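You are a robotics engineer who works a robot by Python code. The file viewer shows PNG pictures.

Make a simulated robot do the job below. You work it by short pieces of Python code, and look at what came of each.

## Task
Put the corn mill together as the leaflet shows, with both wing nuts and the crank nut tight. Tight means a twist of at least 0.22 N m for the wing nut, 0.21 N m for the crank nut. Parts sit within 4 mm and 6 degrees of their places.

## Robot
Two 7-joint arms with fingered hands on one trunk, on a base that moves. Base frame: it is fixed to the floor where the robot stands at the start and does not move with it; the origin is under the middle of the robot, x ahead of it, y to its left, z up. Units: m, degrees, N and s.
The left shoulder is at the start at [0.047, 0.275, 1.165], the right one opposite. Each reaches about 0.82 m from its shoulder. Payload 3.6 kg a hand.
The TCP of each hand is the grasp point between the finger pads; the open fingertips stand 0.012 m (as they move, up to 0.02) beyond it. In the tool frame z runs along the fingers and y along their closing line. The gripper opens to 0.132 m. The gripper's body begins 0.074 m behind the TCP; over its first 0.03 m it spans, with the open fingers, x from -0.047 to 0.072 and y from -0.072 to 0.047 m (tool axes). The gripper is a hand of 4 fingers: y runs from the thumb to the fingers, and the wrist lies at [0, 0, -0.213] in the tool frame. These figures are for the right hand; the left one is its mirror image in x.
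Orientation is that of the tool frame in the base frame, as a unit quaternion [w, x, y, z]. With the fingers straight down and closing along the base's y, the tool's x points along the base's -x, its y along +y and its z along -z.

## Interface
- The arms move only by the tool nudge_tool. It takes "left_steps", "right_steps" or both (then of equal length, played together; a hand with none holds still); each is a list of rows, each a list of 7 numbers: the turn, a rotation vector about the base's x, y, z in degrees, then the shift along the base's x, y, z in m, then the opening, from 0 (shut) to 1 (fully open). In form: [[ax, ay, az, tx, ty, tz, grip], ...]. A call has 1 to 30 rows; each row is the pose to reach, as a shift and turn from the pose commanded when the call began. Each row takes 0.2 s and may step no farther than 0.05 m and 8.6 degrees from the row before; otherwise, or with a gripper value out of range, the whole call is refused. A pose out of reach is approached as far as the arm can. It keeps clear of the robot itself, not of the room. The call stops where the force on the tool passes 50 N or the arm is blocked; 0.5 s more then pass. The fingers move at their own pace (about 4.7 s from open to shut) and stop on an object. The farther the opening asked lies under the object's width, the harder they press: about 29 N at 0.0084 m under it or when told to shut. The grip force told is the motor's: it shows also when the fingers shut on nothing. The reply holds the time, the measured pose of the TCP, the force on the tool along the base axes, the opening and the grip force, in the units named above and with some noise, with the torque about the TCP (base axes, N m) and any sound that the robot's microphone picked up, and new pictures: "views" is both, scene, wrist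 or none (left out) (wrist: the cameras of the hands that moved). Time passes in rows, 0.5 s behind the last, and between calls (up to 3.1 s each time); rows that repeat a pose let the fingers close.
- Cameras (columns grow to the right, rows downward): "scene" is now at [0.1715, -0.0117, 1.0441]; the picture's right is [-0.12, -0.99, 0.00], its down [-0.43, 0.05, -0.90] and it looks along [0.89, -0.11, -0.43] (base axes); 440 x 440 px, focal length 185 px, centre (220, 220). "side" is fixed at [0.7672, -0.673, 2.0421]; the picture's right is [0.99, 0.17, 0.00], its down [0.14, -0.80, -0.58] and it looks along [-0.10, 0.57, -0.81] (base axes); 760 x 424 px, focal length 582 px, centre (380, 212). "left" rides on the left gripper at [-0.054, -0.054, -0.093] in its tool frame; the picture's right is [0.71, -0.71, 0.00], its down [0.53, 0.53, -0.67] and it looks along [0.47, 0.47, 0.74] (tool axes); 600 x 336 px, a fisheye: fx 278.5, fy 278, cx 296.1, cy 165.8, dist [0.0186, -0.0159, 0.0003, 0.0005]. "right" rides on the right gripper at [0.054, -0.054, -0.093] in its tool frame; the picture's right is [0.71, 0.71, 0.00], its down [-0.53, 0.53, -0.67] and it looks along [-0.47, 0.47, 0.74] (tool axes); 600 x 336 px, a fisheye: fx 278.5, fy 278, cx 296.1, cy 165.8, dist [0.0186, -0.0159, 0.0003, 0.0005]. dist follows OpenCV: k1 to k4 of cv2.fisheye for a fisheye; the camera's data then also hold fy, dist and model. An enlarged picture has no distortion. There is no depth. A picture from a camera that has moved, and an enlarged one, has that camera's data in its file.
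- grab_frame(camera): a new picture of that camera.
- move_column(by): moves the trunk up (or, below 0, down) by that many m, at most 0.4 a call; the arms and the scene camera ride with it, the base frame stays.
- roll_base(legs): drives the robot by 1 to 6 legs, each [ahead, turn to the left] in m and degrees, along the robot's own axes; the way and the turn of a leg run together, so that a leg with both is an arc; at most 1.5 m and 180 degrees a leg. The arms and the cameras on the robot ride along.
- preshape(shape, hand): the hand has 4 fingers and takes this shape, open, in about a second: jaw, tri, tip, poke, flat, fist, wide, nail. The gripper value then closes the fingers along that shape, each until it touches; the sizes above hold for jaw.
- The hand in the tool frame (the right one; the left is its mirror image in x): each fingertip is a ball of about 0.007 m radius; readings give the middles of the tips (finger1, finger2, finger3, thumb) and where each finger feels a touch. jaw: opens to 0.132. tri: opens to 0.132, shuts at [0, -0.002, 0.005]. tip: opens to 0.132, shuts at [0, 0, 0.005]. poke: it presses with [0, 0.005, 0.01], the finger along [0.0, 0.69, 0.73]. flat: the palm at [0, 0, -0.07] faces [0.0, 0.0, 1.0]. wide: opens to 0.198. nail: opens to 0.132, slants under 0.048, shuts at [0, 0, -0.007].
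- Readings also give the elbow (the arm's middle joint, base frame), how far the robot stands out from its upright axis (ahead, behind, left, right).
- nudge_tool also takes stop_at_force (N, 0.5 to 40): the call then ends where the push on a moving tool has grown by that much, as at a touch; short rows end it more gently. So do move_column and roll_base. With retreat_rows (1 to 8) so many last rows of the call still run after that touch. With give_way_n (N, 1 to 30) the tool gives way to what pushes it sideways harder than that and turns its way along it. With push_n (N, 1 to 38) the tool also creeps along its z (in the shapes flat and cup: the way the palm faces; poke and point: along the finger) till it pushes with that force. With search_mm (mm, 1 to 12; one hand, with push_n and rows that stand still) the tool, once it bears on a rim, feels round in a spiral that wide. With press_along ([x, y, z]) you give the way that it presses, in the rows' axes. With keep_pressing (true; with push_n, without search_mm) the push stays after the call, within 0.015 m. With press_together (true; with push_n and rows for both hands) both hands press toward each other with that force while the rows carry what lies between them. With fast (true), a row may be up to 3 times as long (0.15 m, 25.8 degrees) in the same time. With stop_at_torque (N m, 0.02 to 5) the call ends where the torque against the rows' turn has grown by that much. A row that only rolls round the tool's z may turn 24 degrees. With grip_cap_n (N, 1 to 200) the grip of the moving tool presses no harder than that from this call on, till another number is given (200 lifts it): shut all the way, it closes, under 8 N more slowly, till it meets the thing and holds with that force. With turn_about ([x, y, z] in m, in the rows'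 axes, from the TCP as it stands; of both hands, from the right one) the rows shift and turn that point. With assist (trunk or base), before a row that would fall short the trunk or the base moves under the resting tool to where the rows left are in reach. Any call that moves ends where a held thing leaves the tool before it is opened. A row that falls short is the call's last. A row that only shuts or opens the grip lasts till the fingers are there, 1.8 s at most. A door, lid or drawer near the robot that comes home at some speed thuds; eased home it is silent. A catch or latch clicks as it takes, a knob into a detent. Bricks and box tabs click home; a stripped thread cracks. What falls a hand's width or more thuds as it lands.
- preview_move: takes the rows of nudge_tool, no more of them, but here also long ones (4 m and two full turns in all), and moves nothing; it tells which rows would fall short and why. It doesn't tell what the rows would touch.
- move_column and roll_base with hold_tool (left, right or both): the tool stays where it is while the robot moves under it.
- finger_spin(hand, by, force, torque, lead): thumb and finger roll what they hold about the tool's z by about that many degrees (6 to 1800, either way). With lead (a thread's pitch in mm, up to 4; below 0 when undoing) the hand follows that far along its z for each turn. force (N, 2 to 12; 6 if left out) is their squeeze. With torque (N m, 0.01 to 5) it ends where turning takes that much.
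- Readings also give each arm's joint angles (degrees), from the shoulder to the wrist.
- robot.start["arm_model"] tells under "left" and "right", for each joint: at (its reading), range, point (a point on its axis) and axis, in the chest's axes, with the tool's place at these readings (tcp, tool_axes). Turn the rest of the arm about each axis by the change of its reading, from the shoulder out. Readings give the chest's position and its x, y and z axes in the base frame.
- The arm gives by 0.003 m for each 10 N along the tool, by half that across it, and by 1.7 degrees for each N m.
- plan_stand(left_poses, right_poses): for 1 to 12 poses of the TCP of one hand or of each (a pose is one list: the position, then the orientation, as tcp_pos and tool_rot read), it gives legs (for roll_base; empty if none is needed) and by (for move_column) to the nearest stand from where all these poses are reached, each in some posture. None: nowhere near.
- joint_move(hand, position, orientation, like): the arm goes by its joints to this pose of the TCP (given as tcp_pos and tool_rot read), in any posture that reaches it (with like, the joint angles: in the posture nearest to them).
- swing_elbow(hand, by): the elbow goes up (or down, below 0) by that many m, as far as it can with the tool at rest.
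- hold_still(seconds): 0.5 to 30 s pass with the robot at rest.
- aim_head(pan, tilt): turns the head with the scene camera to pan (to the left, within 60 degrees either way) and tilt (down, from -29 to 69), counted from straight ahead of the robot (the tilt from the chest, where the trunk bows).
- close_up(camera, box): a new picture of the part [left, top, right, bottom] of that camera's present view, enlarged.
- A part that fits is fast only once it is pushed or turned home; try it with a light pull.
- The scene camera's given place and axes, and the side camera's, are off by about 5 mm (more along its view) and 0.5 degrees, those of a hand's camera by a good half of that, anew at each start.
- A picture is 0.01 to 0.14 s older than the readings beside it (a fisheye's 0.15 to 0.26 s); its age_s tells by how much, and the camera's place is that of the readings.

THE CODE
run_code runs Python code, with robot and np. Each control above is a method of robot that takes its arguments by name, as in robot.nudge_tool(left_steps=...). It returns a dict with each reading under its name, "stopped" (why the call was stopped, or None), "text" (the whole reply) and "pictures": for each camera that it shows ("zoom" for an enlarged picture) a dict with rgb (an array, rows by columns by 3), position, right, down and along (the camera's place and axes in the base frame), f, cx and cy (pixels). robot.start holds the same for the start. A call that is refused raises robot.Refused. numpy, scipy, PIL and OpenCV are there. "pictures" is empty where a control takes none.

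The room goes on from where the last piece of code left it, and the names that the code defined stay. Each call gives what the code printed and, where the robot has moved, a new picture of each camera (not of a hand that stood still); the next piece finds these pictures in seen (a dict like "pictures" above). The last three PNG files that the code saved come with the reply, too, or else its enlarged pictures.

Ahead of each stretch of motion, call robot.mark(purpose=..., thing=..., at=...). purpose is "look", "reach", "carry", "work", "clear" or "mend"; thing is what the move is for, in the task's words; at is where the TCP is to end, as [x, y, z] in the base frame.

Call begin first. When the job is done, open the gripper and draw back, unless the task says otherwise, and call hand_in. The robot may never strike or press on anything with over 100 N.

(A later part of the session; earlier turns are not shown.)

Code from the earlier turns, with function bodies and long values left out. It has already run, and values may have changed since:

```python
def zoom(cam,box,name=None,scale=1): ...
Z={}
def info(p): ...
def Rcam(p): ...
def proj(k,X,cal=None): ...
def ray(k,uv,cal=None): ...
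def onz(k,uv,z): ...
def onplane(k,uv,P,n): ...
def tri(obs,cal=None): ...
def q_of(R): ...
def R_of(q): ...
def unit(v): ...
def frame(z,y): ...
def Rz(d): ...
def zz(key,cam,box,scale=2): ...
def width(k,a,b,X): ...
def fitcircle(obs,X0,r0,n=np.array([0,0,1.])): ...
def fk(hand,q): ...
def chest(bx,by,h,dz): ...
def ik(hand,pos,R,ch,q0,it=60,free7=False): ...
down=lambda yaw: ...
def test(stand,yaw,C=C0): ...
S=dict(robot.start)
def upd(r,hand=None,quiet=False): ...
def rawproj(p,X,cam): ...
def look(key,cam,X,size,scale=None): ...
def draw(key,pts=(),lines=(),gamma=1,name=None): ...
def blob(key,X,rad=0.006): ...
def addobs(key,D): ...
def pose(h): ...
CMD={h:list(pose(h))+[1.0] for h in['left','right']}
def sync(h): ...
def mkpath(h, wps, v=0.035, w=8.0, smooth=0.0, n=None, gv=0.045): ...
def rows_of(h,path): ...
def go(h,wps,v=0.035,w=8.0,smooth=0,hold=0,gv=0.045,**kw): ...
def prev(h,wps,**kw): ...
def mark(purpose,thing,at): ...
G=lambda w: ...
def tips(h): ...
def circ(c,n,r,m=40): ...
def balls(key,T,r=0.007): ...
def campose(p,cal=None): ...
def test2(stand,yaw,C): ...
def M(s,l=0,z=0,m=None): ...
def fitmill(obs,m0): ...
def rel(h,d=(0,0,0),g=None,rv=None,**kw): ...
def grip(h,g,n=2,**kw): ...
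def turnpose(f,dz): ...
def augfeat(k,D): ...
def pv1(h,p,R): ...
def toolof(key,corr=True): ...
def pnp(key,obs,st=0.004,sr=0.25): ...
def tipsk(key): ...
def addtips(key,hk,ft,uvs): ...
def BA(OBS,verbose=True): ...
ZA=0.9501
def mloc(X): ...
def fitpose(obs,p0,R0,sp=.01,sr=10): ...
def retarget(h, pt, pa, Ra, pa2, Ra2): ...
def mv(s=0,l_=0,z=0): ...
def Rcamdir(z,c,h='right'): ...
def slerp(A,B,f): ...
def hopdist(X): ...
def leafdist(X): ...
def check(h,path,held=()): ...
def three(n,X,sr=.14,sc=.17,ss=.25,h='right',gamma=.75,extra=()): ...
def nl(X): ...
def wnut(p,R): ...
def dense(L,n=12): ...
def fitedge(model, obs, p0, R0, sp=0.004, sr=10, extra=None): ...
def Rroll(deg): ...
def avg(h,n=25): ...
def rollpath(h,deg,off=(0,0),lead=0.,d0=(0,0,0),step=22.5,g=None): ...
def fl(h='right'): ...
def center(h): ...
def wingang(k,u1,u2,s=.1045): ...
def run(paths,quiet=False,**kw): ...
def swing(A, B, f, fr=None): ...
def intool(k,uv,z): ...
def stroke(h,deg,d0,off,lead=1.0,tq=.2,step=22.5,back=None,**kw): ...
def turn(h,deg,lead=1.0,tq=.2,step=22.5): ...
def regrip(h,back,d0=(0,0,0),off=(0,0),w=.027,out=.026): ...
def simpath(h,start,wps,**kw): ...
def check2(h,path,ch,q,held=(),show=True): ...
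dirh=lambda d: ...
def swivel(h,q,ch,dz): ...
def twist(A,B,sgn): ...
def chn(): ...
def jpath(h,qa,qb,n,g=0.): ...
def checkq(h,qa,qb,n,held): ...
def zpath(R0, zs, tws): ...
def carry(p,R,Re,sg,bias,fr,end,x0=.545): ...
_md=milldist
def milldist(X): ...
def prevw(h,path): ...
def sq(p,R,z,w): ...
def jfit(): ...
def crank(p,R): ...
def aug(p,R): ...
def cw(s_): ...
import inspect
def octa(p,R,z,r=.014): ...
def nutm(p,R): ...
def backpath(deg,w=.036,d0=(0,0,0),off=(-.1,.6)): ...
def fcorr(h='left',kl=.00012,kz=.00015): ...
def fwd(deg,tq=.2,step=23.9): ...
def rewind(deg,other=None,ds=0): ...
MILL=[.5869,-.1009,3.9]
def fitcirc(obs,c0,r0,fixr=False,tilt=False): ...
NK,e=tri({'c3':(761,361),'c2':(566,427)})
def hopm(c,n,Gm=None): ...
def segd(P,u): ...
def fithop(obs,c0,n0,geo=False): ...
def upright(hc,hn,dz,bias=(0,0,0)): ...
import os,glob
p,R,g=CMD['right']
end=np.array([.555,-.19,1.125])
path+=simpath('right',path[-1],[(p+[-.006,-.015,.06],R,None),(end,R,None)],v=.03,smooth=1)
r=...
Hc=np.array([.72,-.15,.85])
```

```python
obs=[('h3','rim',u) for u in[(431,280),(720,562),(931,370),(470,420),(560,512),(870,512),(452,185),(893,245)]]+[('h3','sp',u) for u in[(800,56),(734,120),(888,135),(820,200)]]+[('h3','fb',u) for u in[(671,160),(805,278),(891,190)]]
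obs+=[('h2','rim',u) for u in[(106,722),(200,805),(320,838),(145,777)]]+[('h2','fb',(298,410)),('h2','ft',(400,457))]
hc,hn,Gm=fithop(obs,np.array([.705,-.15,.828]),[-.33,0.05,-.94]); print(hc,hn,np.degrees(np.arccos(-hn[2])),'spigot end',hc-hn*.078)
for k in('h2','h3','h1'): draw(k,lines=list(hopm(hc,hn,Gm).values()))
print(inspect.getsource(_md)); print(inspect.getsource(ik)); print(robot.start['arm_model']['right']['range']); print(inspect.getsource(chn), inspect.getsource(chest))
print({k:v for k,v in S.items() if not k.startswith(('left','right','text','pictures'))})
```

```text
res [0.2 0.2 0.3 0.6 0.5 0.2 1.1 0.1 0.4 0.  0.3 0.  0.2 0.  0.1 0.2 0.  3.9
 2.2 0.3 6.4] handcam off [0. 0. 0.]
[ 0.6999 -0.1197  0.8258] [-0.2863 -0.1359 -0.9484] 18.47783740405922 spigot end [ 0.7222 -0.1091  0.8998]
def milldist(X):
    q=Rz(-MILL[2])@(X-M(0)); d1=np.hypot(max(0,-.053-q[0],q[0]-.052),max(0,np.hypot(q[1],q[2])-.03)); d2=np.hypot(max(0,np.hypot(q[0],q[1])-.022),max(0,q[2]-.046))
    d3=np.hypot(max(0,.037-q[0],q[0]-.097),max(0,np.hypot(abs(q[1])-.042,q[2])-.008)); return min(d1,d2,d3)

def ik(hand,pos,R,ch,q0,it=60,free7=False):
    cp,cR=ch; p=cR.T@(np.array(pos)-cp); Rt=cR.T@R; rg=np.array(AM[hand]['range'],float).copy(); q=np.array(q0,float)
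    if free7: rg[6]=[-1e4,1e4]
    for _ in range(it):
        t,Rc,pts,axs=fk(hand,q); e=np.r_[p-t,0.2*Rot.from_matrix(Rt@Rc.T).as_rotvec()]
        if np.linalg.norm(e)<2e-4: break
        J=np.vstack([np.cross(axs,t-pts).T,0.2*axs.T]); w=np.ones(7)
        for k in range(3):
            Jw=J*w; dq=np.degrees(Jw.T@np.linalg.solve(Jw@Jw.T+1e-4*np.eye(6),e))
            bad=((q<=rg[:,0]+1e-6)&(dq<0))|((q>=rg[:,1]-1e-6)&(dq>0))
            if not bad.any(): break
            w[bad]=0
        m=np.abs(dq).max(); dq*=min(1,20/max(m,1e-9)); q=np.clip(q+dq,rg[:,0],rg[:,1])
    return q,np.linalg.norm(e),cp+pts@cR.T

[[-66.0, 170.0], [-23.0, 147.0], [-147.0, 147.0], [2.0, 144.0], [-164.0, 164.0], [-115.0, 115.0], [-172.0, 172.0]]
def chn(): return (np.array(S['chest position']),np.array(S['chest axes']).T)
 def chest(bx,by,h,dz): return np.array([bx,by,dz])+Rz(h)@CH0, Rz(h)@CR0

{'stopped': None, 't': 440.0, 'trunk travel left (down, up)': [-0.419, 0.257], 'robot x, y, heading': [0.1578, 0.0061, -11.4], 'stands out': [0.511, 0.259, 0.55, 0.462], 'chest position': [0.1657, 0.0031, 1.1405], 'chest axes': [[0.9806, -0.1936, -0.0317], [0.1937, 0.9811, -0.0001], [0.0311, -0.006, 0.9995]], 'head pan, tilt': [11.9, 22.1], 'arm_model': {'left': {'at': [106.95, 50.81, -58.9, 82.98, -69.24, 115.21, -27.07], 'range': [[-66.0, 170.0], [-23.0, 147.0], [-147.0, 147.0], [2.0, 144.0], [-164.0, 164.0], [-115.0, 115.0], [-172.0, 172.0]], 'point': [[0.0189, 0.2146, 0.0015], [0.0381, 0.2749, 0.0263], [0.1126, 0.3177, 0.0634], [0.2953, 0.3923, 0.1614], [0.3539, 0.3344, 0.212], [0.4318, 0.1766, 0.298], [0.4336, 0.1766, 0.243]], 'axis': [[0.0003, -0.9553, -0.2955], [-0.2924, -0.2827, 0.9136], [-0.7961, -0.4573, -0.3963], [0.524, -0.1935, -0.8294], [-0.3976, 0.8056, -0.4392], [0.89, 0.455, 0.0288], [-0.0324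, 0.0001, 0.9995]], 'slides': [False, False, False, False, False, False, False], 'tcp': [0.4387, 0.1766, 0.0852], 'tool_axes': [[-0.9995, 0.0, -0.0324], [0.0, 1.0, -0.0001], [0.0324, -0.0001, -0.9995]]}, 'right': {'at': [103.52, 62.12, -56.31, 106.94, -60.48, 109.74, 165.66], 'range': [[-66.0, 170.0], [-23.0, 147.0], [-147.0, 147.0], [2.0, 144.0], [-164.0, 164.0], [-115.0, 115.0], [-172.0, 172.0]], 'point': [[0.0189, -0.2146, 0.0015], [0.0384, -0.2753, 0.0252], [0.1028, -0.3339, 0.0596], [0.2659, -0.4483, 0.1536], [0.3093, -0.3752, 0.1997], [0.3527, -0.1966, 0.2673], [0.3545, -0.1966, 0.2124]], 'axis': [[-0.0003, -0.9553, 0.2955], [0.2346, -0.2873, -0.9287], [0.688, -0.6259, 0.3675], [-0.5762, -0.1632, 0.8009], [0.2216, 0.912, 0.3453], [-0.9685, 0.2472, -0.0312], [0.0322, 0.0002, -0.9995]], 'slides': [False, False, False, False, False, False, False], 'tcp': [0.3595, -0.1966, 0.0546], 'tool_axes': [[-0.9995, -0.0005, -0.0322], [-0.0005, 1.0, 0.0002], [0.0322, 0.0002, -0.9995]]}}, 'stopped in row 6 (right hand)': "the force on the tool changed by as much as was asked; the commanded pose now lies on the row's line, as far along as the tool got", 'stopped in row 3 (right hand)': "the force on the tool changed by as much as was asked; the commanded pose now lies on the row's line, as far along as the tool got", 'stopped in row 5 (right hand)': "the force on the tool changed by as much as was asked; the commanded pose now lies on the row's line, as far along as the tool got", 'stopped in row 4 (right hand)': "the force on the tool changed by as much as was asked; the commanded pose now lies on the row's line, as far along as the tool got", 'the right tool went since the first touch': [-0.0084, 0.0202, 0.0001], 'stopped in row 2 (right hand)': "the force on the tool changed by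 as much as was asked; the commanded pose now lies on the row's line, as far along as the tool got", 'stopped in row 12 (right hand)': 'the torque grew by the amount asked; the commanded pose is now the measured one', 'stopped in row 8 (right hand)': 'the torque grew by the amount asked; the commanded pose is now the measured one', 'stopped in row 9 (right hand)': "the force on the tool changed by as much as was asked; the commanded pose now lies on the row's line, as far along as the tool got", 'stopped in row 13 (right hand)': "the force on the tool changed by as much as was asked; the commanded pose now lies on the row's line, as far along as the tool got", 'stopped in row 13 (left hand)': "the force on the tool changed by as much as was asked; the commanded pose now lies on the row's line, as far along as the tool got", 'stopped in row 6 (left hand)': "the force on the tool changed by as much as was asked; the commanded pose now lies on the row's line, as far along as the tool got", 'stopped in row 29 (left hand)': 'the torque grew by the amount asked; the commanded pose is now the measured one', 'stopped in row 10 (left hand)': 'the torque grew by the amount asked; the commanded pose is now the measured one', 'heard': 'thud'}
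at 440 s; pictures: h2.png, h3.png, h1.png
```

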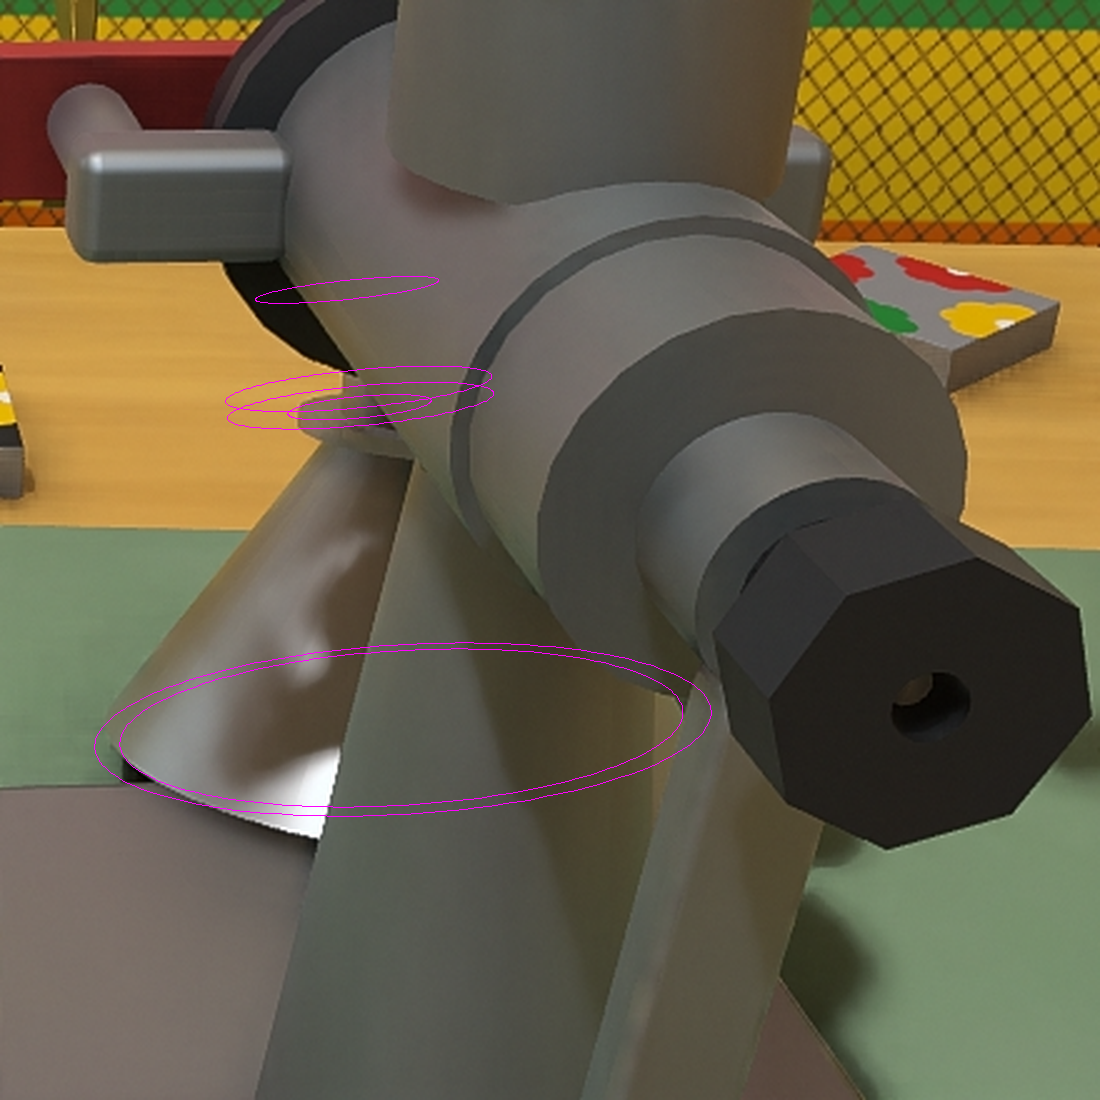

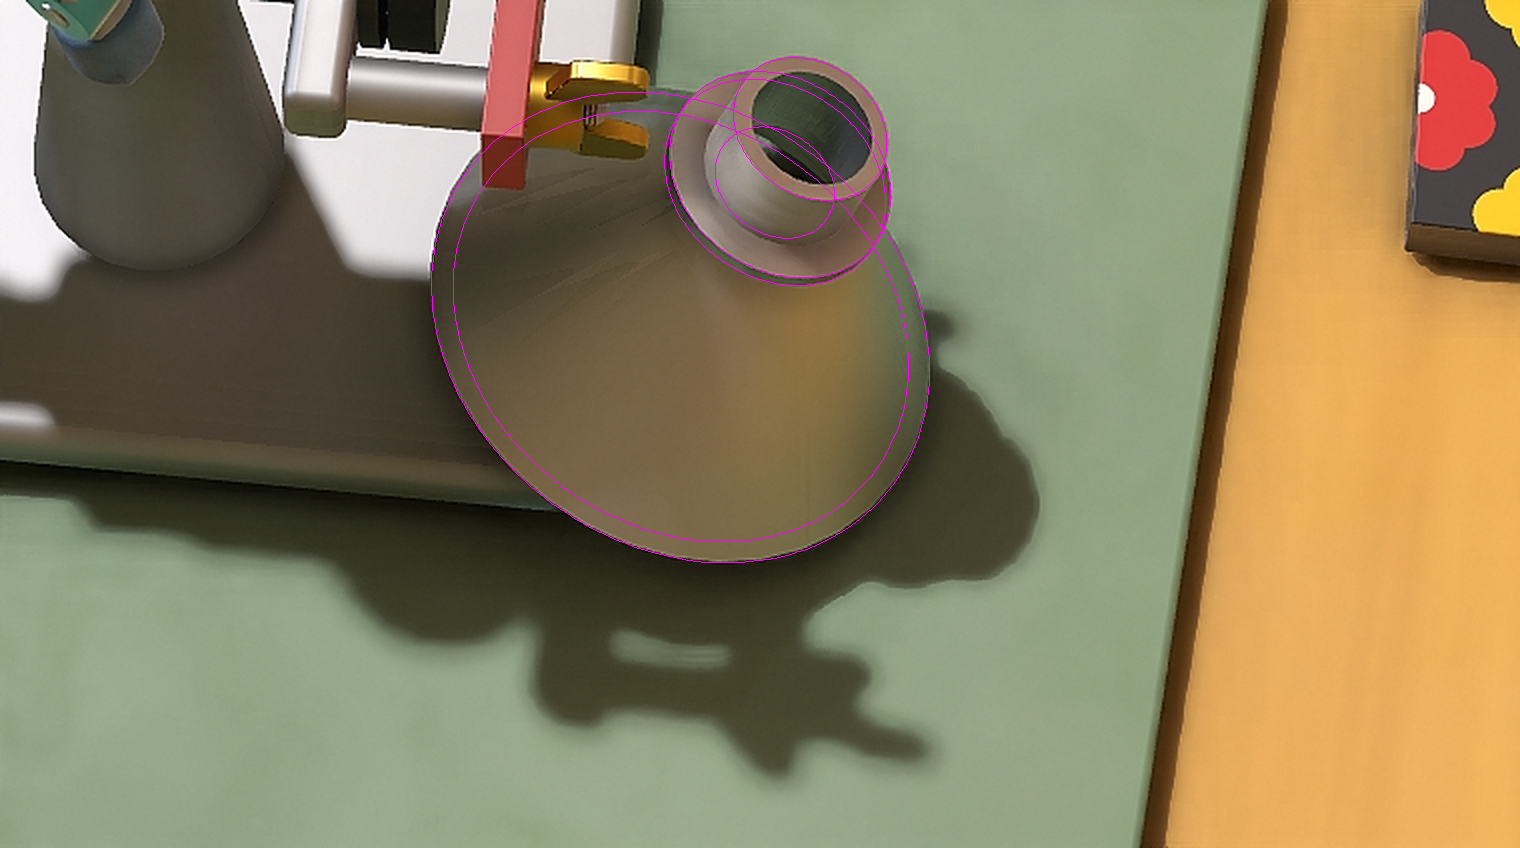

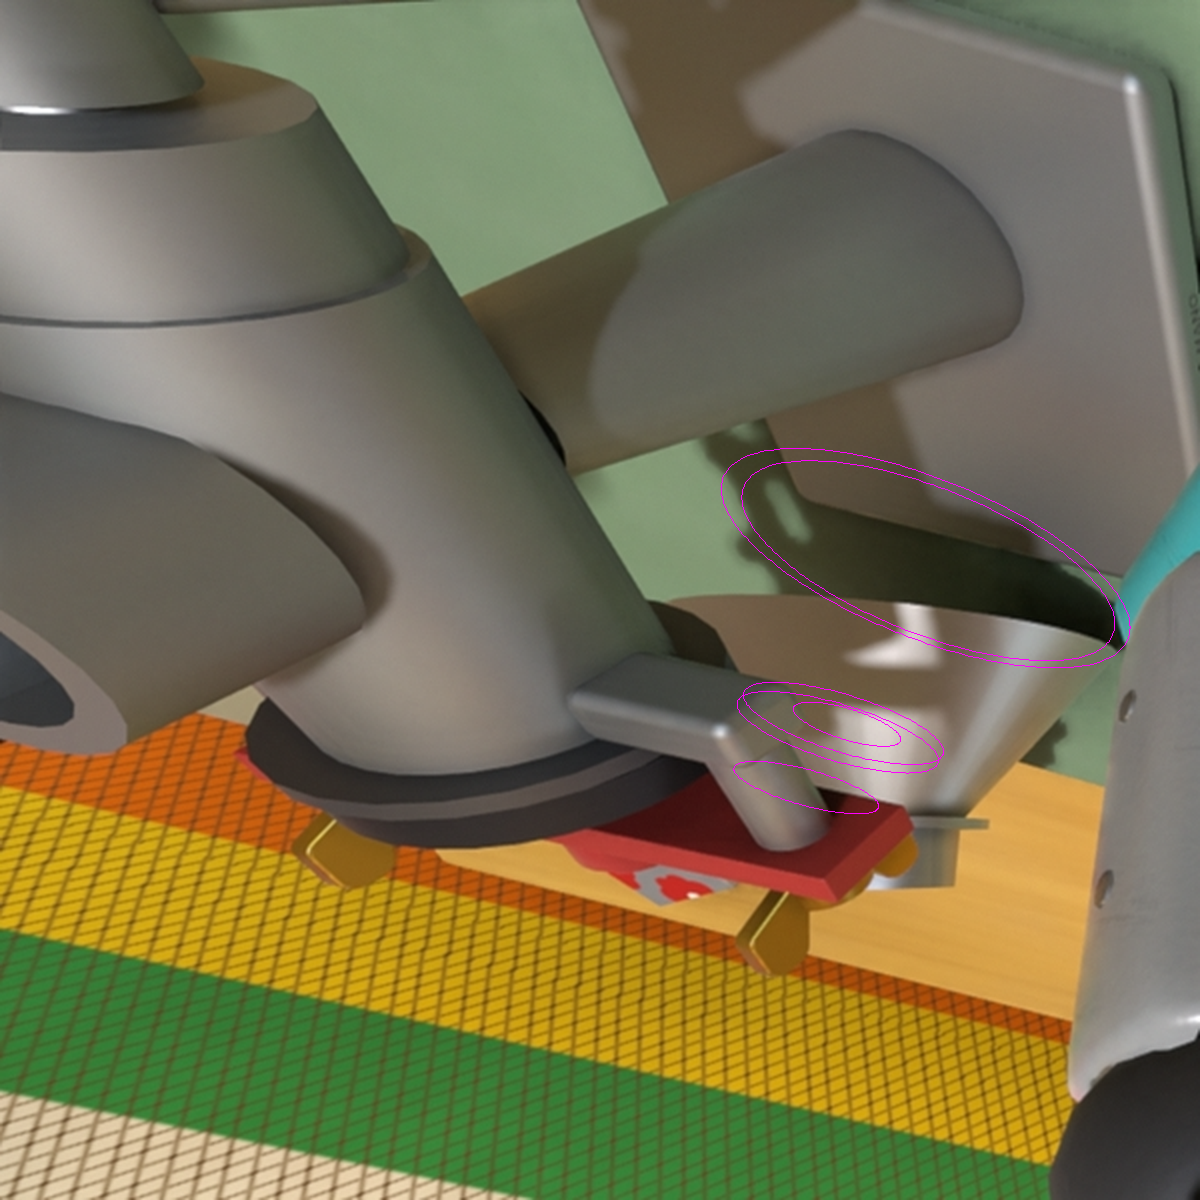

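```python
mark('mend','hopper',CMD['right'][0])
r=robot.hold_still(seconds=2.5); upd(r,None,quiet=True); print([x for x in r['text'].split('\n') if 'heard' in x])
k=look('h3','side',Hc,.45)
k=look('h2','scene',Hc,.3)
k=look('h1','left',Hc,.3)
```

```text
[]
at 443 s; pictures: scene, side, h3.png, h2.png, h1.png
```

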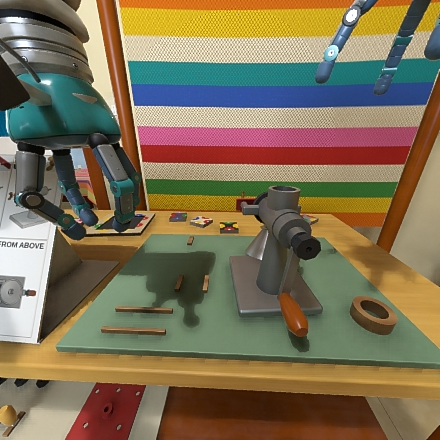

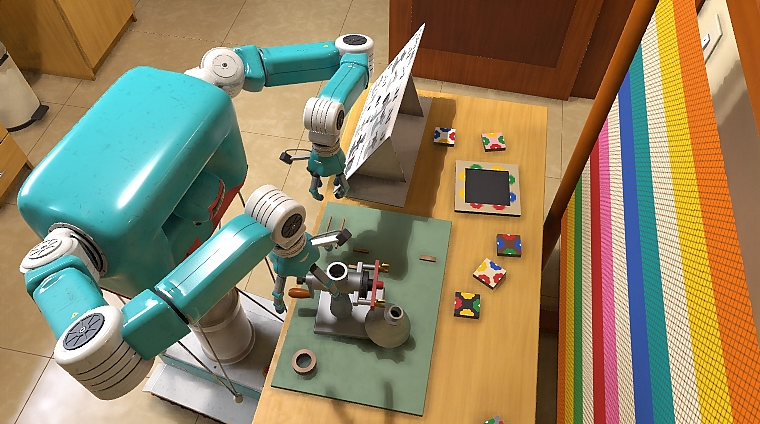

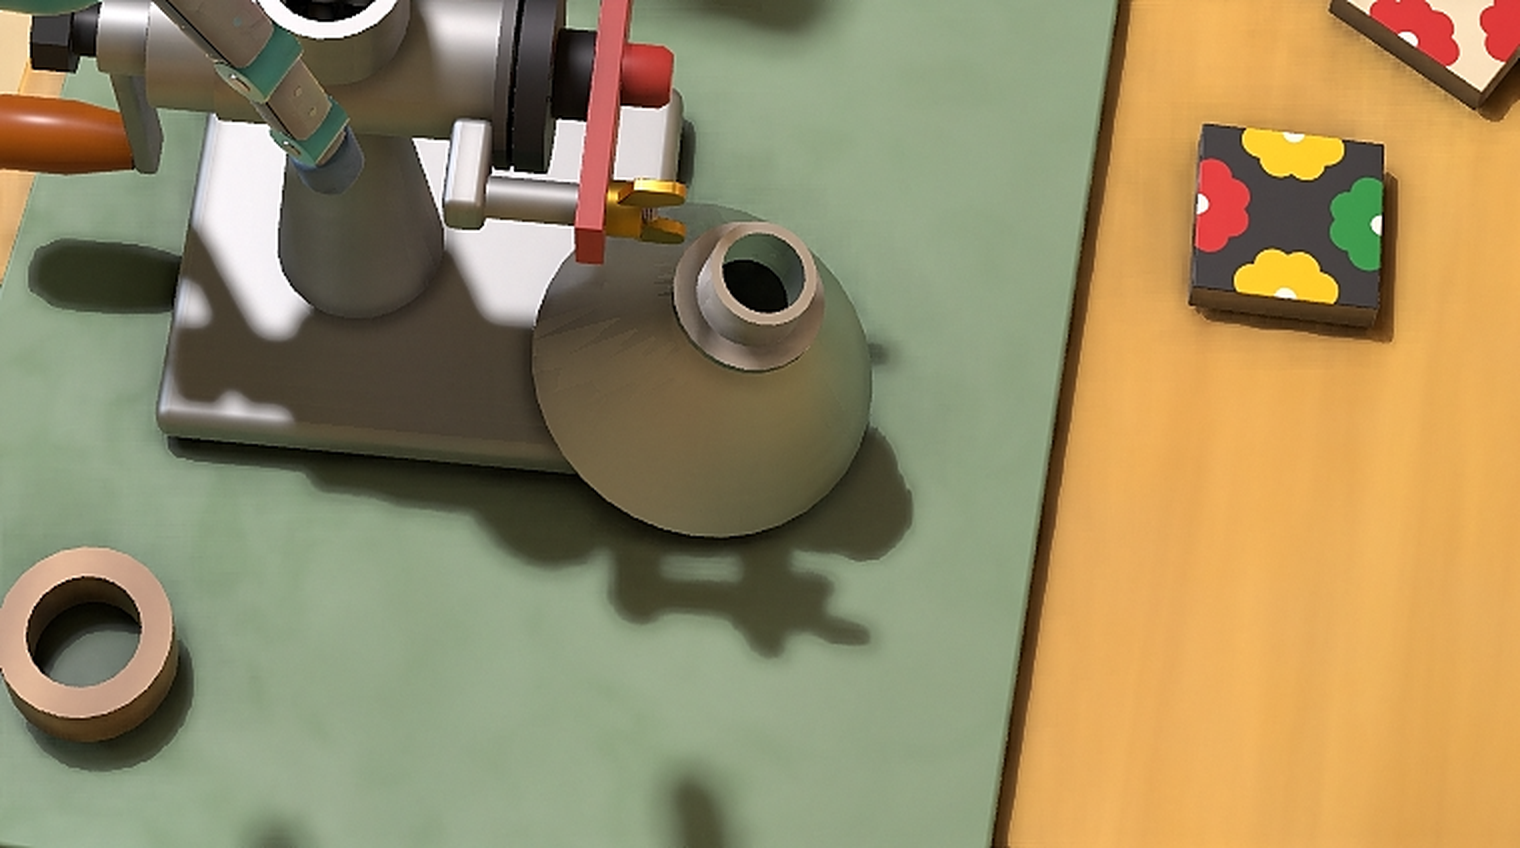

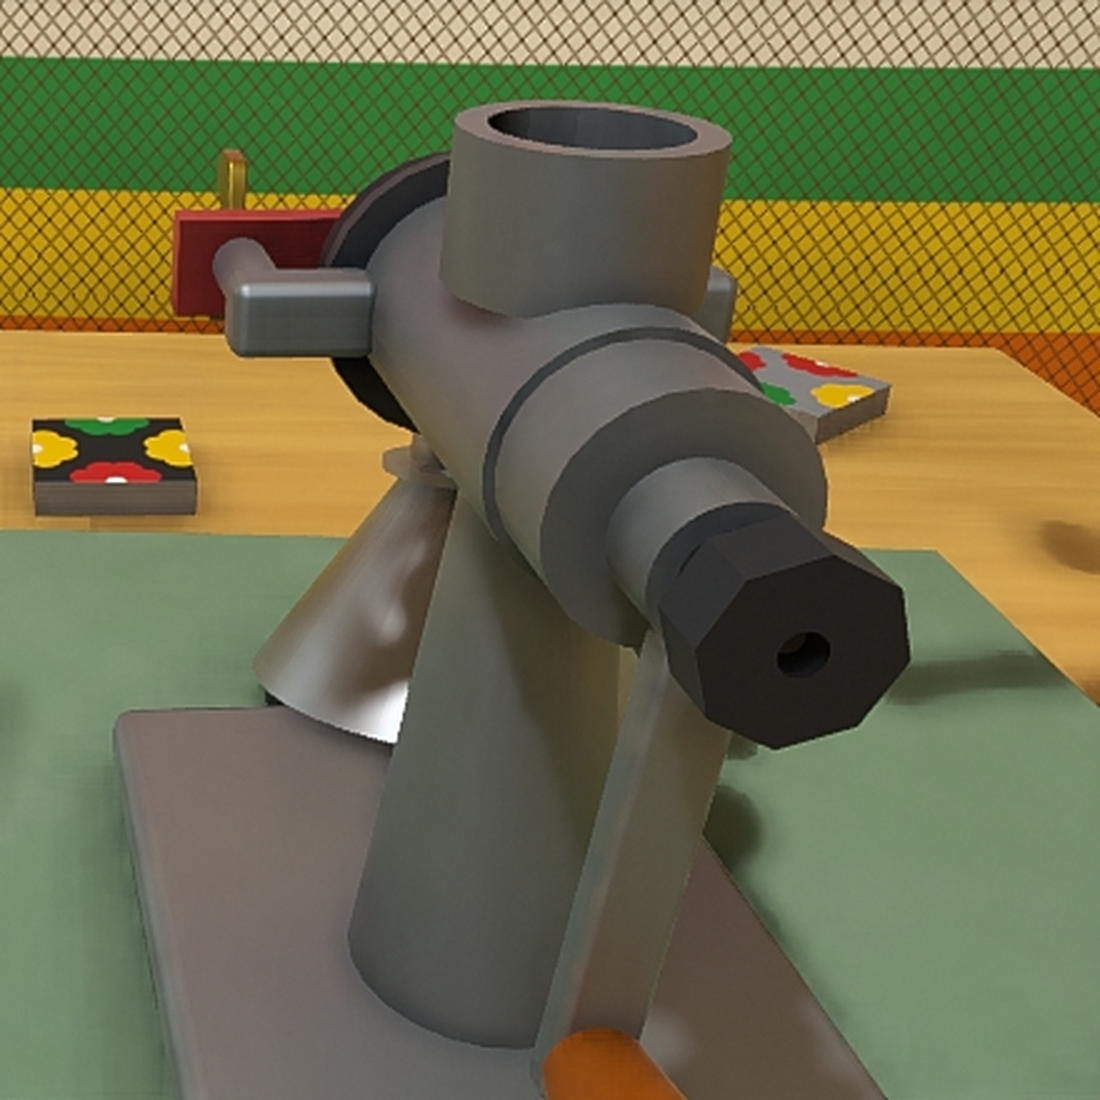

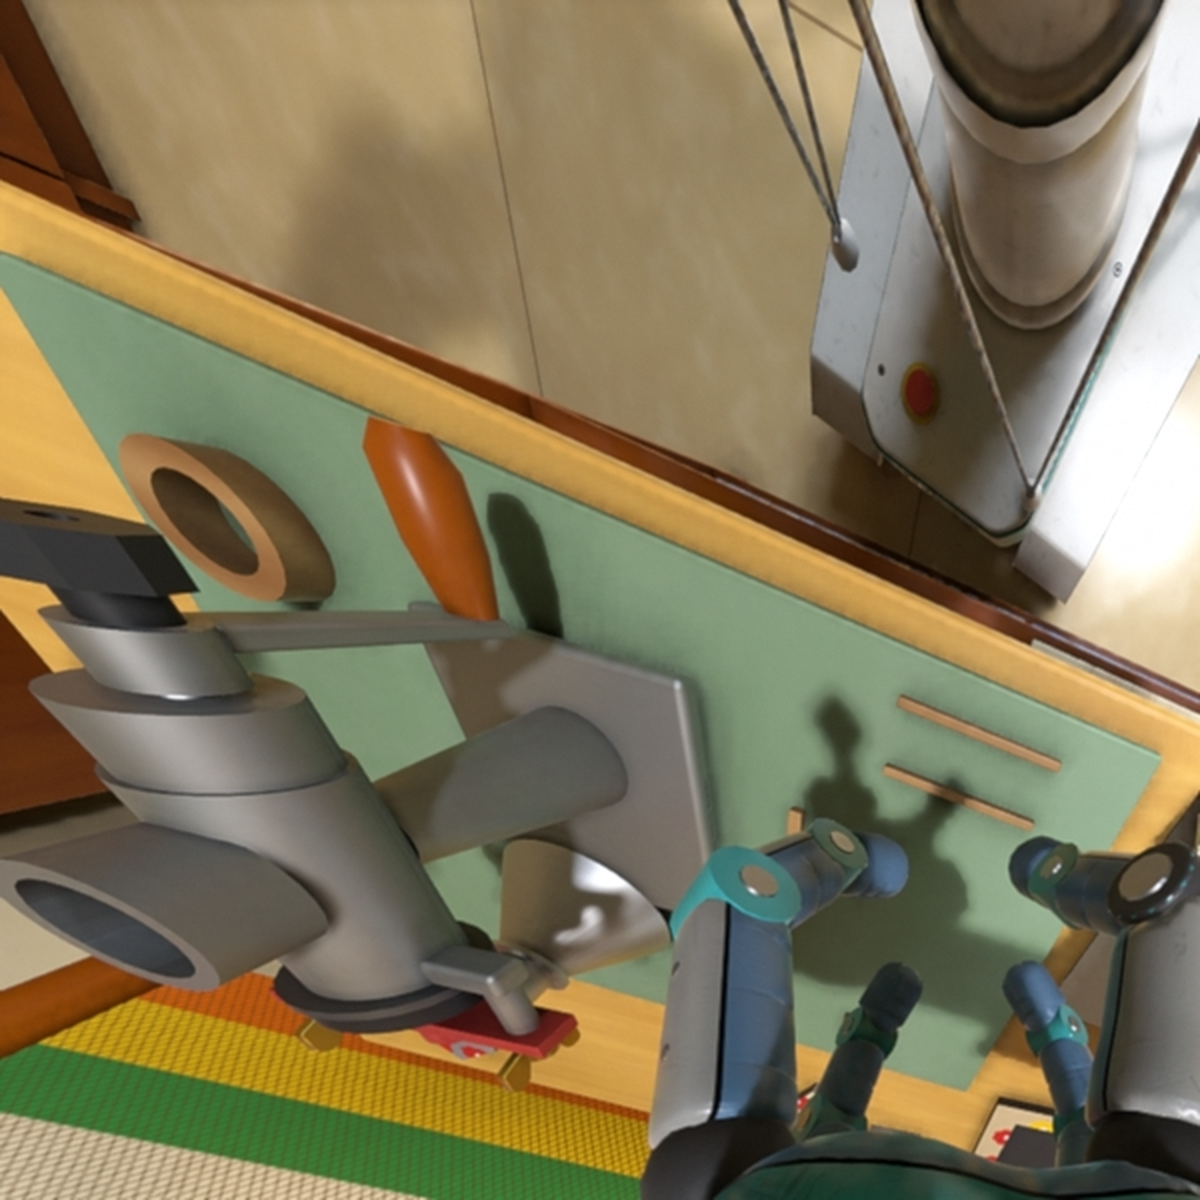

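```python
obs=[('h3','rim',u) for u in[(533,358),(718,537),(872,385),(578,473),(562,265),(832,490),(700,204),(850,297)]]+[('h3','sp',u) for u in[(762,221),(710,270),(818,277),(767,325)]]+[('h3','fb',u) for u in[(674,291),(755,370),(826,300)]]
obs+=[('h2','rim',u) for u in[(253,667),(283,706),(396,743),(335,729)]]+[('h2','fb',(383,457))]
hc,hn,Gm=fithop(obs,np.array([.70,-.125,.822]),[-.2,0.05,-.97]); print(hc,hn,np.degrees(np.arccos(-hn[2])),'spigot end',hc-hn*.078, mloc(hc-hn*.078))
for k in('h2','h3'): draw(k,lines=list(hopm(hc,hn,Gm).values()))
print('wingnut tip',mloc(onz('h3',(686,192),ZA+.022)),mloc(onz('h3',(686,232),ZA-.015)),'cap',mloc(onz('h3',(672,78),ZA)))
```

```text
res [0.1 0.1 0.1 0.3 0.1 0.3 0.  0.5 0.4 0.4 0.4 0.1 0.  0.1 0.1 0.1 0.4 0.7
 0.1 0.1] handcam off [0. 0. 0.]
[ 0.6989 -0.1222  0.8205] [-0.2181  0.0306 -0.9755] 12.720532566762609 spigot end [ 0.7159 -0.1246  0.8966] [127.1 -32.4 -53.5]
wingnut tip [104.7 -46.4  22. ] [104.5 -40.4 -15. ] cap [96.7  0.1  0. ]
at 443 s; pictures: h2.png, h3.png
```

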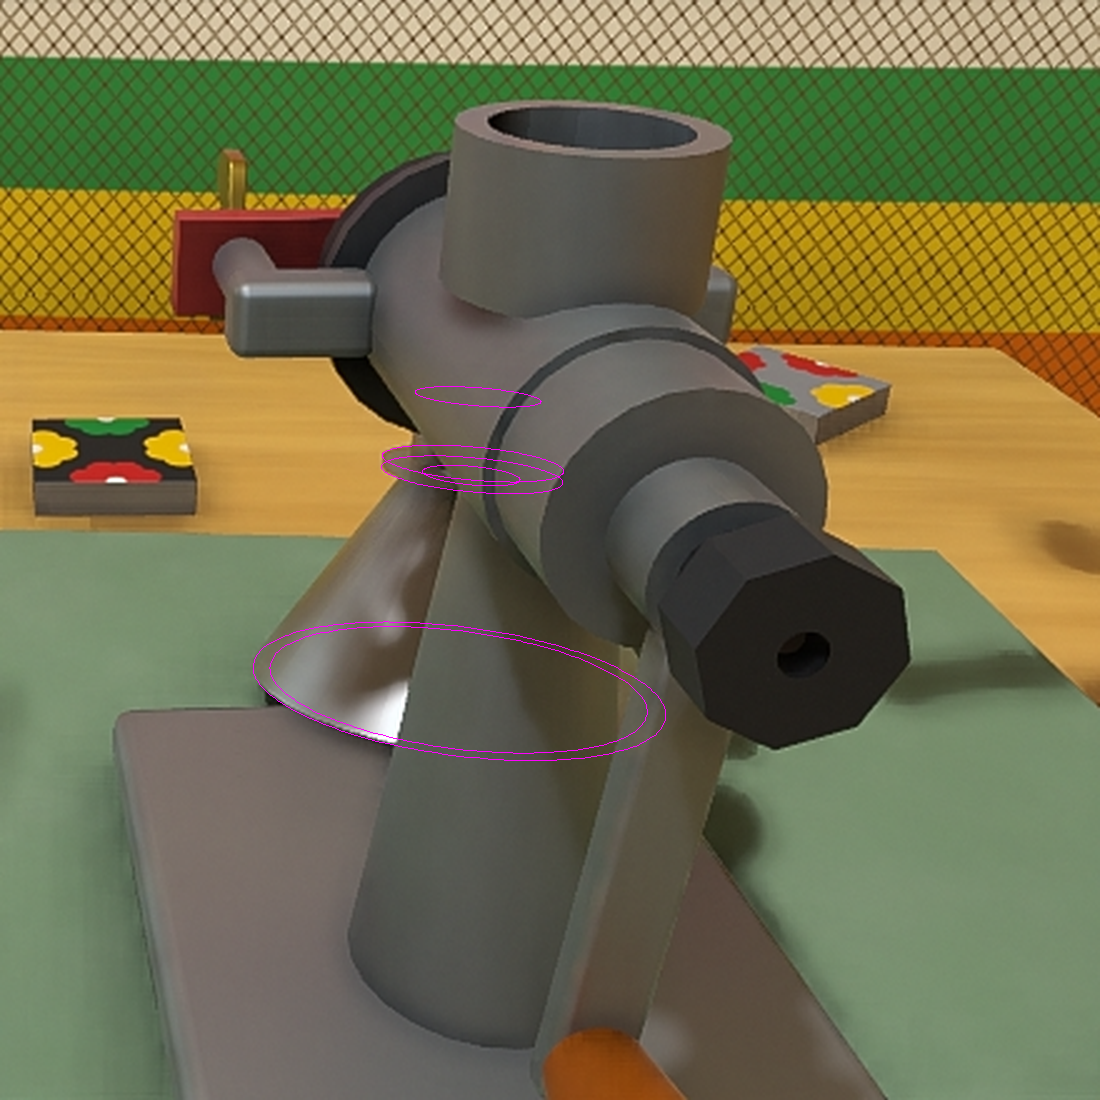

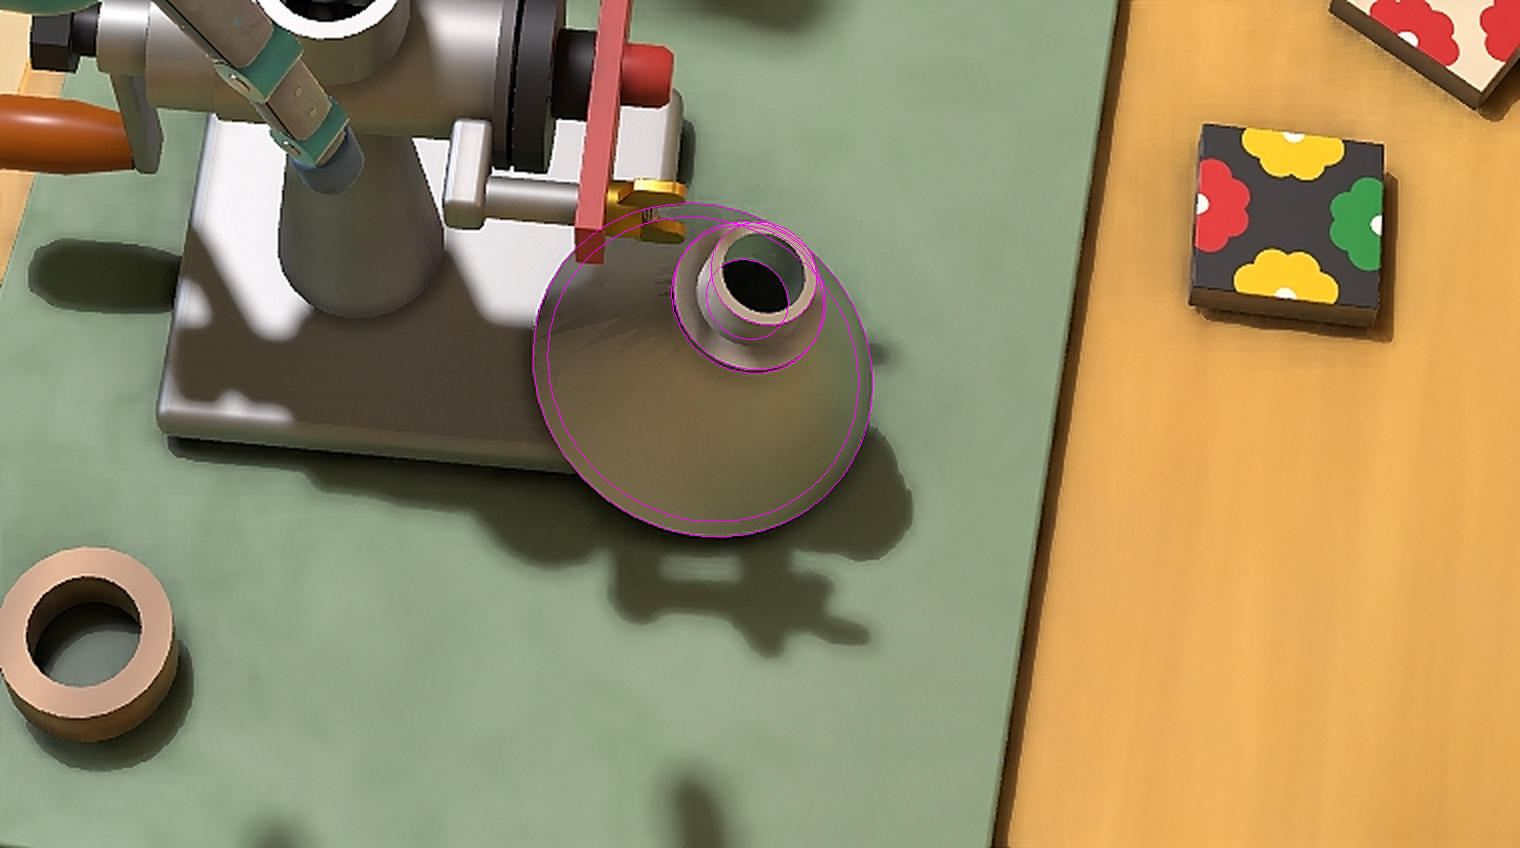

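```python
HC0,HN0=hc.copy(),hn.copy(); SP0=hc-hn*.078
k=look('b1','side',np.array([.47,-.1,.8]),.9)
def fingerpts(w):
    # spheres (tool frame, m) for the open hand; rough fit to the pictures
    t=w/2+.0068; k1=np.interp(t,[.007,.017,.036,.05,.073],[.021,.031,.050,.061,.069]); k2=np.interp(t,[.007,.017,.036,.05,.073],[.036,.043,.058,.066,.060]); out=[]
    for ang in np.radians([0,90,180,270]):
        d=np.array([np.cos(ang),np.sin(ang),0]); e=np.array([0,0,1.]); J=[d*t+e*.005,d*k1-e*.012,d*k2-e*.036,d*.036-e*.078]
        for (A,B),r0,r1 in zip(zip(J,J[1:]),(.008,.010,.0115),(.010,.0115,.010)):
            for f in np.linspace(0,1,5): out.append((*(A+(B-A)*f),r0+(r1-r0)*f))
    for ang in np.radians(np.arange(0,360,15)):
        for z in(-.082,-.095,-.11): out.append((.036*np.cos(ang),.036*np.sin(ang),z,.011))
    return np.array(out)
def boxd(q,lo,hi): return np.linalg.norm(np.maximum(0,np.maximum(np.array(lo)-q,q-np.array(hi))),axis=-1)
def frontd(X):
    q=(X-M(0))@Rz(MILL[2])*1000
    return np.array([boxd(q,(83,-50,-25),(105,-37,25)),boxd(q,(83,-9,-9),(97,9,9)),boxd(q,(74,-55,-11),(83,55,11)),boxd(q,(83,36,-25),(105,48,25))])
def clear(p,R,w):
    F=fingerpts(w); return np.round((frontd(p+F[:,:3]@R.T)-F[:,3]*1000).min(1),1)
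for tx,ty in((12.7,-2),(18,-2),(22,-2),(18,-8),(22,-8)):
    z=-unit([np.tan(np.radians(tx)),np.tan(np.radians(ty)),1]); pg=SP0+HN0*.0075-z*.005
    for camh in(-10,0,10,20):
        R=Rcamdir(z,dirh(camh),'right'); print(tx,ty,camh,clear(pg,R,.044),clear(pg-z*.03,R,.044),clear(pg-z*.05,R,.044),np.round(pg-z*.213,3))
```

```text
12.7 -2 -10 [-3.4  0.5 -1.6 14.2] [-7.5  6.6  4.8 17.2] [-4.3 11.7 11.3 21.6] [ 0.762 -0.132  1.102]
12.7 -2 0 [-3.  -7.   6.4 19.5] [-1.9 -0.2 12.5 21.1] [ 2.   5.9 16.9 24.8] [ 0.762 -0.132  1.102]
12.7 -2 10 [ -3.1 -10.2   0.   26.3] [ 3.7 -5.7  7.5 27.8] [ 7.5  1.2 14.5 30.9] [ 0.762 -0.132  1.102]
12.7 -2 20 [ -3.  -10.7  -5.   34.1] [ 8.9 -7.   2.8 35.5] [ 9.3  0.1 10.5 38.3] [ 0.762 -0.132  1.102]
18 -2 -10 [-2.8  4.5  2.2 15.4] [-5.  12.2 11.3 20.7] [-0.1 18.5 18.  26.8] [ 0.782 -0.132  1.097]
18 -2 0 [ 4.  -3.1 10.9 19.9] [ 1.   6.1 17.3 22.9] [ 6.6 12.7 23.5 28.3] [ 0.782 -0.132  1.097]
18 -2 10 [ 4.1 -9.4  4.6 26.9] [ 6.4  0.4 14.4 28.7] [12.1  8.  21.3 33. ] [ 0.782 -0.132  1.097]
18 -2 20 [  4.  -10.1  -0.4  34.9] [ 9.4 -2.7  9.9 36.5] [10.9  6.3 17.5 39.9] [ 0.782 -0.132  1.097]
22 -2 -10 [-3.4  8.   5.3 16.7] [-2.6 16.  15.6 24.1] [ 3.7 23.6 23.2 31.1] [ 0.796 -0.131  1.091]
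22 -2 0 [ 3.8  0.5 13.4 20.5] [ 3.4 10.  21.  25.2] [10.5 17.8 28.5 31.6] [ 0.796 -0.131  1.091]
22 -2 10 [10.1 -5.8  8.1 27.4] [ 8.7  4.8 18.8 30.1] [15.8 13.2 26.5 35.5] [ 0.796 -0.131  1.091]
22 -2 20 [10.  -9.3  3.3 35.6] [ 9.9  1.9 14.6 37.5] [12.6 11.2 22.7 41.9] [ 0.796 -0.131  1.091]
18 -8 -10 [ 1.5  3.8  5.1 20.5] [-2.2 11.7 12.5 27.7] [ 4.2 18.2 19.1 34.9] [ 0.781 -0.153  1.095]
18 -8 0 [ 2.9 -3.6 10.4 25.5] [ 3.4  5.5 18.9 31. ] [ 9.3 12.8 25.6 37.6] [ 0.781 -0.153  1.095]
18 -8 10 [ 2.6 -9.8  4.2 32.5] [ 8.6  0.8 13.8 37.1] [11.1 10.  20.9 42.7] [ 0.781 -0.153  1.095]
18 -8 20 [ 2.6 -4.7 -0.7 40.3] [ 4.5  2.5  9.4 44.9] [ 3.5 10.9 17.1 49.2] [ 0.781 -0.153  1.095]
22 -8 -10 [ 0.9  7.   7.8 21.7] [-0.  15.5 16.1 30.5] [ 7.6 23.2 24.  38.4] [ 0.795 -0.153  1.09 ]
22 -8 0 [ 8.  -0.3 13.6 26.1] [ 5.3  9.4 22.4 32.9] [12.7 17.7 30.3 40.2] [ 0.795 -0.153  1.09 ]
22 -8 10 [ 8.7 -6.3  7.6 33.2] [10.5  5.4 18.3 38.4] [13.3 14.8 26.1 44.6] [ 0.795 -0.153  1.09 ]
22 -8 20 [ 4.5 -3.8  2.9 41.2] [ 4.5  6.  14.1 45.9] [ 5.4 15.1 22.3 50.8] [ 0.795 -0.153  1.09 ]
at 443 s; pictures: b1.png
```

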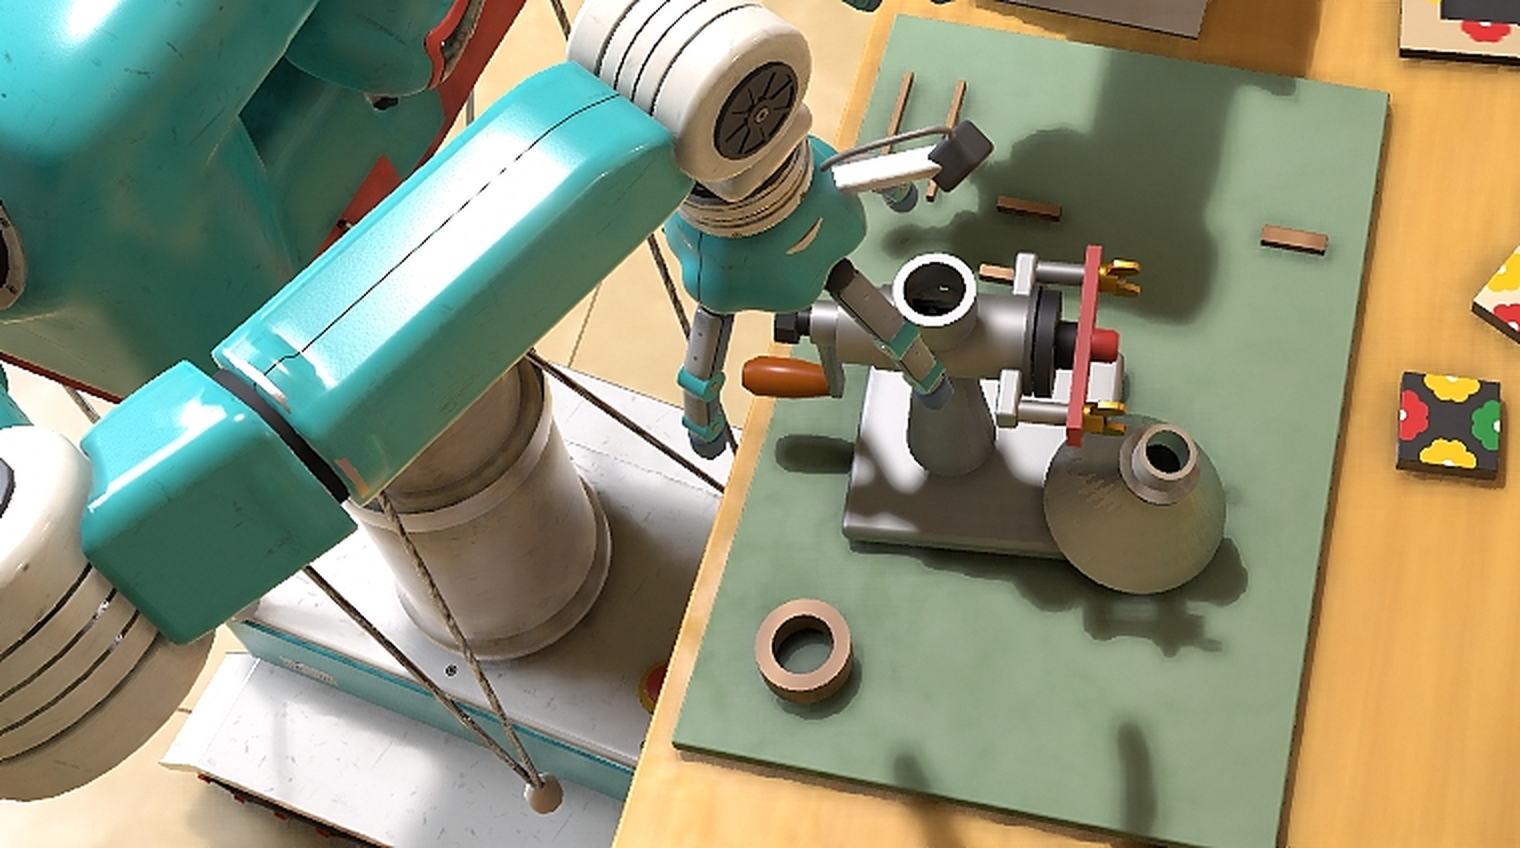

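```python
print('bench edge',onz('b1',(613,845),.806),onz('b1',(718,500),.806),onz('b1',(880,15),.806))
chs=chest(.170,.005,5,0)
def ride(h,d=16.4):
    p,R,g=CMD[h]; return (np.array([.170,.005,0])+Rz(d)@(p-[.158,.006,0]),Rz(d)@R,g)
zg=-unit([np.tan(np.radians(22)),np.tan(np.radians(-8)),1]); Rg=Rcamdir(zg,dirh(-3),'right'); pg=SP0+HN0*.007-zg*.005
print([clear(pg-zg*d,Rg,.04) for d in(0,.01,.02,.03)])
def plan_reach(st):
    return simpath('right',st,[(np.array([.72,-.125,1.04]),Rcamdir(unit(zg+[0,0,-1]),dirh(8),'right'),G(.065)),(pg-zg*.06+[.012,0,0],Rg,G(.044)),(pg-zg*.026+[.002,0,0],Rg,G(.041))],v=.025,smooth=2)
nh=unit([-.12,.80,.59]); Hh=np.array([.58,-.15,1.13])
def plan_carry(st):
    p,R,_=st; Rl=zpath(R,[R[:,2],[-.25,.35,-.9],[-.15,.9,-.35],[-.12,.97,.2],nh],[0]*5)
    return simpath('right',st,[(p+[.012,-.006,.022],R,0),(p+[.012,-.075,.06],R,0),(np.array([.69,-.275,1.0]),Rl[1],0),(np.array([.64,-.29,1.04]),Rl[2],0),(np.array([.605,-.255,1.07]),Rl[3],0),(Hh-nh*.075,Rl[4],0)],v=.025,smooth=1)
q=np.array(S['right_joint angles']); p1=plan_reach(ride('right')); q=check2('right',p1+[(pg,Rg,0)],chs,q); print(np.min([clear(p,R,g*.132) for p,R,g in p1],0))
p2=plan_carry((pg,Rg,0)); q=check2('right',p2,chs,q,held=[((0,0,.075),.054),((0,0,.015),.023)])
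def plan_left(st,c,n):
    p,R,_=st; Rl=zpath(R,[-n],[0]); return simpath('left',st,[(c+n*.075+[0,.01,-.015],Rl[0],1.0),(c+n*.028,Rl[0],1.0)],v=.025,smooth=1)
q=np.array(S['left_joint angles']); p3=plan_left(ride('left'),Hh,nh); q=check2('left',p3,chs,q)
Rv=zpath(p3[-1][1],[[0,0,-1]],[0])[0]
p4=simpath('left',p3[-1],[(Hh-nh*.014,None,None),(NK+[0,0,.075],Rv,0),(NK+[0,0,.046],Rv,0),(NK+[0,0,.09],Rv,0)]); q=check2('left',p4,chs,q)
```

```text
bench edge [ 0.456  -0.3542  0.806 ] [ 0.4598 -0.1542  0.806 ] [0.4759 0.2015 0.806 ]
[array([ 4.8,  2.8, 14.3, 25.7]), array([ 3. ,  5.9, 16. , 28. ]), array([ 1.8,  9. , 18.4, 30.6]), array([ 4.3, 12.4, 21.4, 33.3])]
17 rows err 0.0001 {('hand', 'mill'): (-0.003, 16)} 
   q end [ 88.  33. -92.  50. -58.  90.  -9.] min [ 88.  30. -92.  38. -64.  86. -14.] max [112.  53. -81.  98. -57.  98.  -5.] elbow [ 0.55 -0.3   1.15]
[ 4.5 12.6 21.6 32.7]
22 rows err 0.0 {('held', 'mill'): (0.022, 3), ('held', 'hop'): (0.039, 8), ('held', 'mat'): (-0.019, 0), ('hand', 'mill'): (0.005, 0)} 
   q end [ 42.  73. -64.  99.  32.  80. -63.] min [ 42.  33. -91.  47. -57.  78. -63.] max [ 91.  86. -64.  99.  32.  96. -11.] elbow [ 0.4  -0.53  1.08]
18 rows err 0.0 {} 
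   q end [  83.   15.  -42.   95. -101.   68. -105.] min [  66.   15.  -45.   95. -101.   68. -108.] max [  83.   54.  -38.  131.  -86.   99. -103.] elbow [0.5  0.29 1.12]
26 rows err 0.0002 {} 
   q end [ 109.   -2.  -57.   51.  -89.  105. -119.] min [  83.   -2.  -59.   51. -104.   65. -119.] max [ 109.   11.  -44.   91.  -89.  105. -106.] elbow [0.47 0.15 1.22]
at 443 s; pictures: none, as the robot has not moved
```

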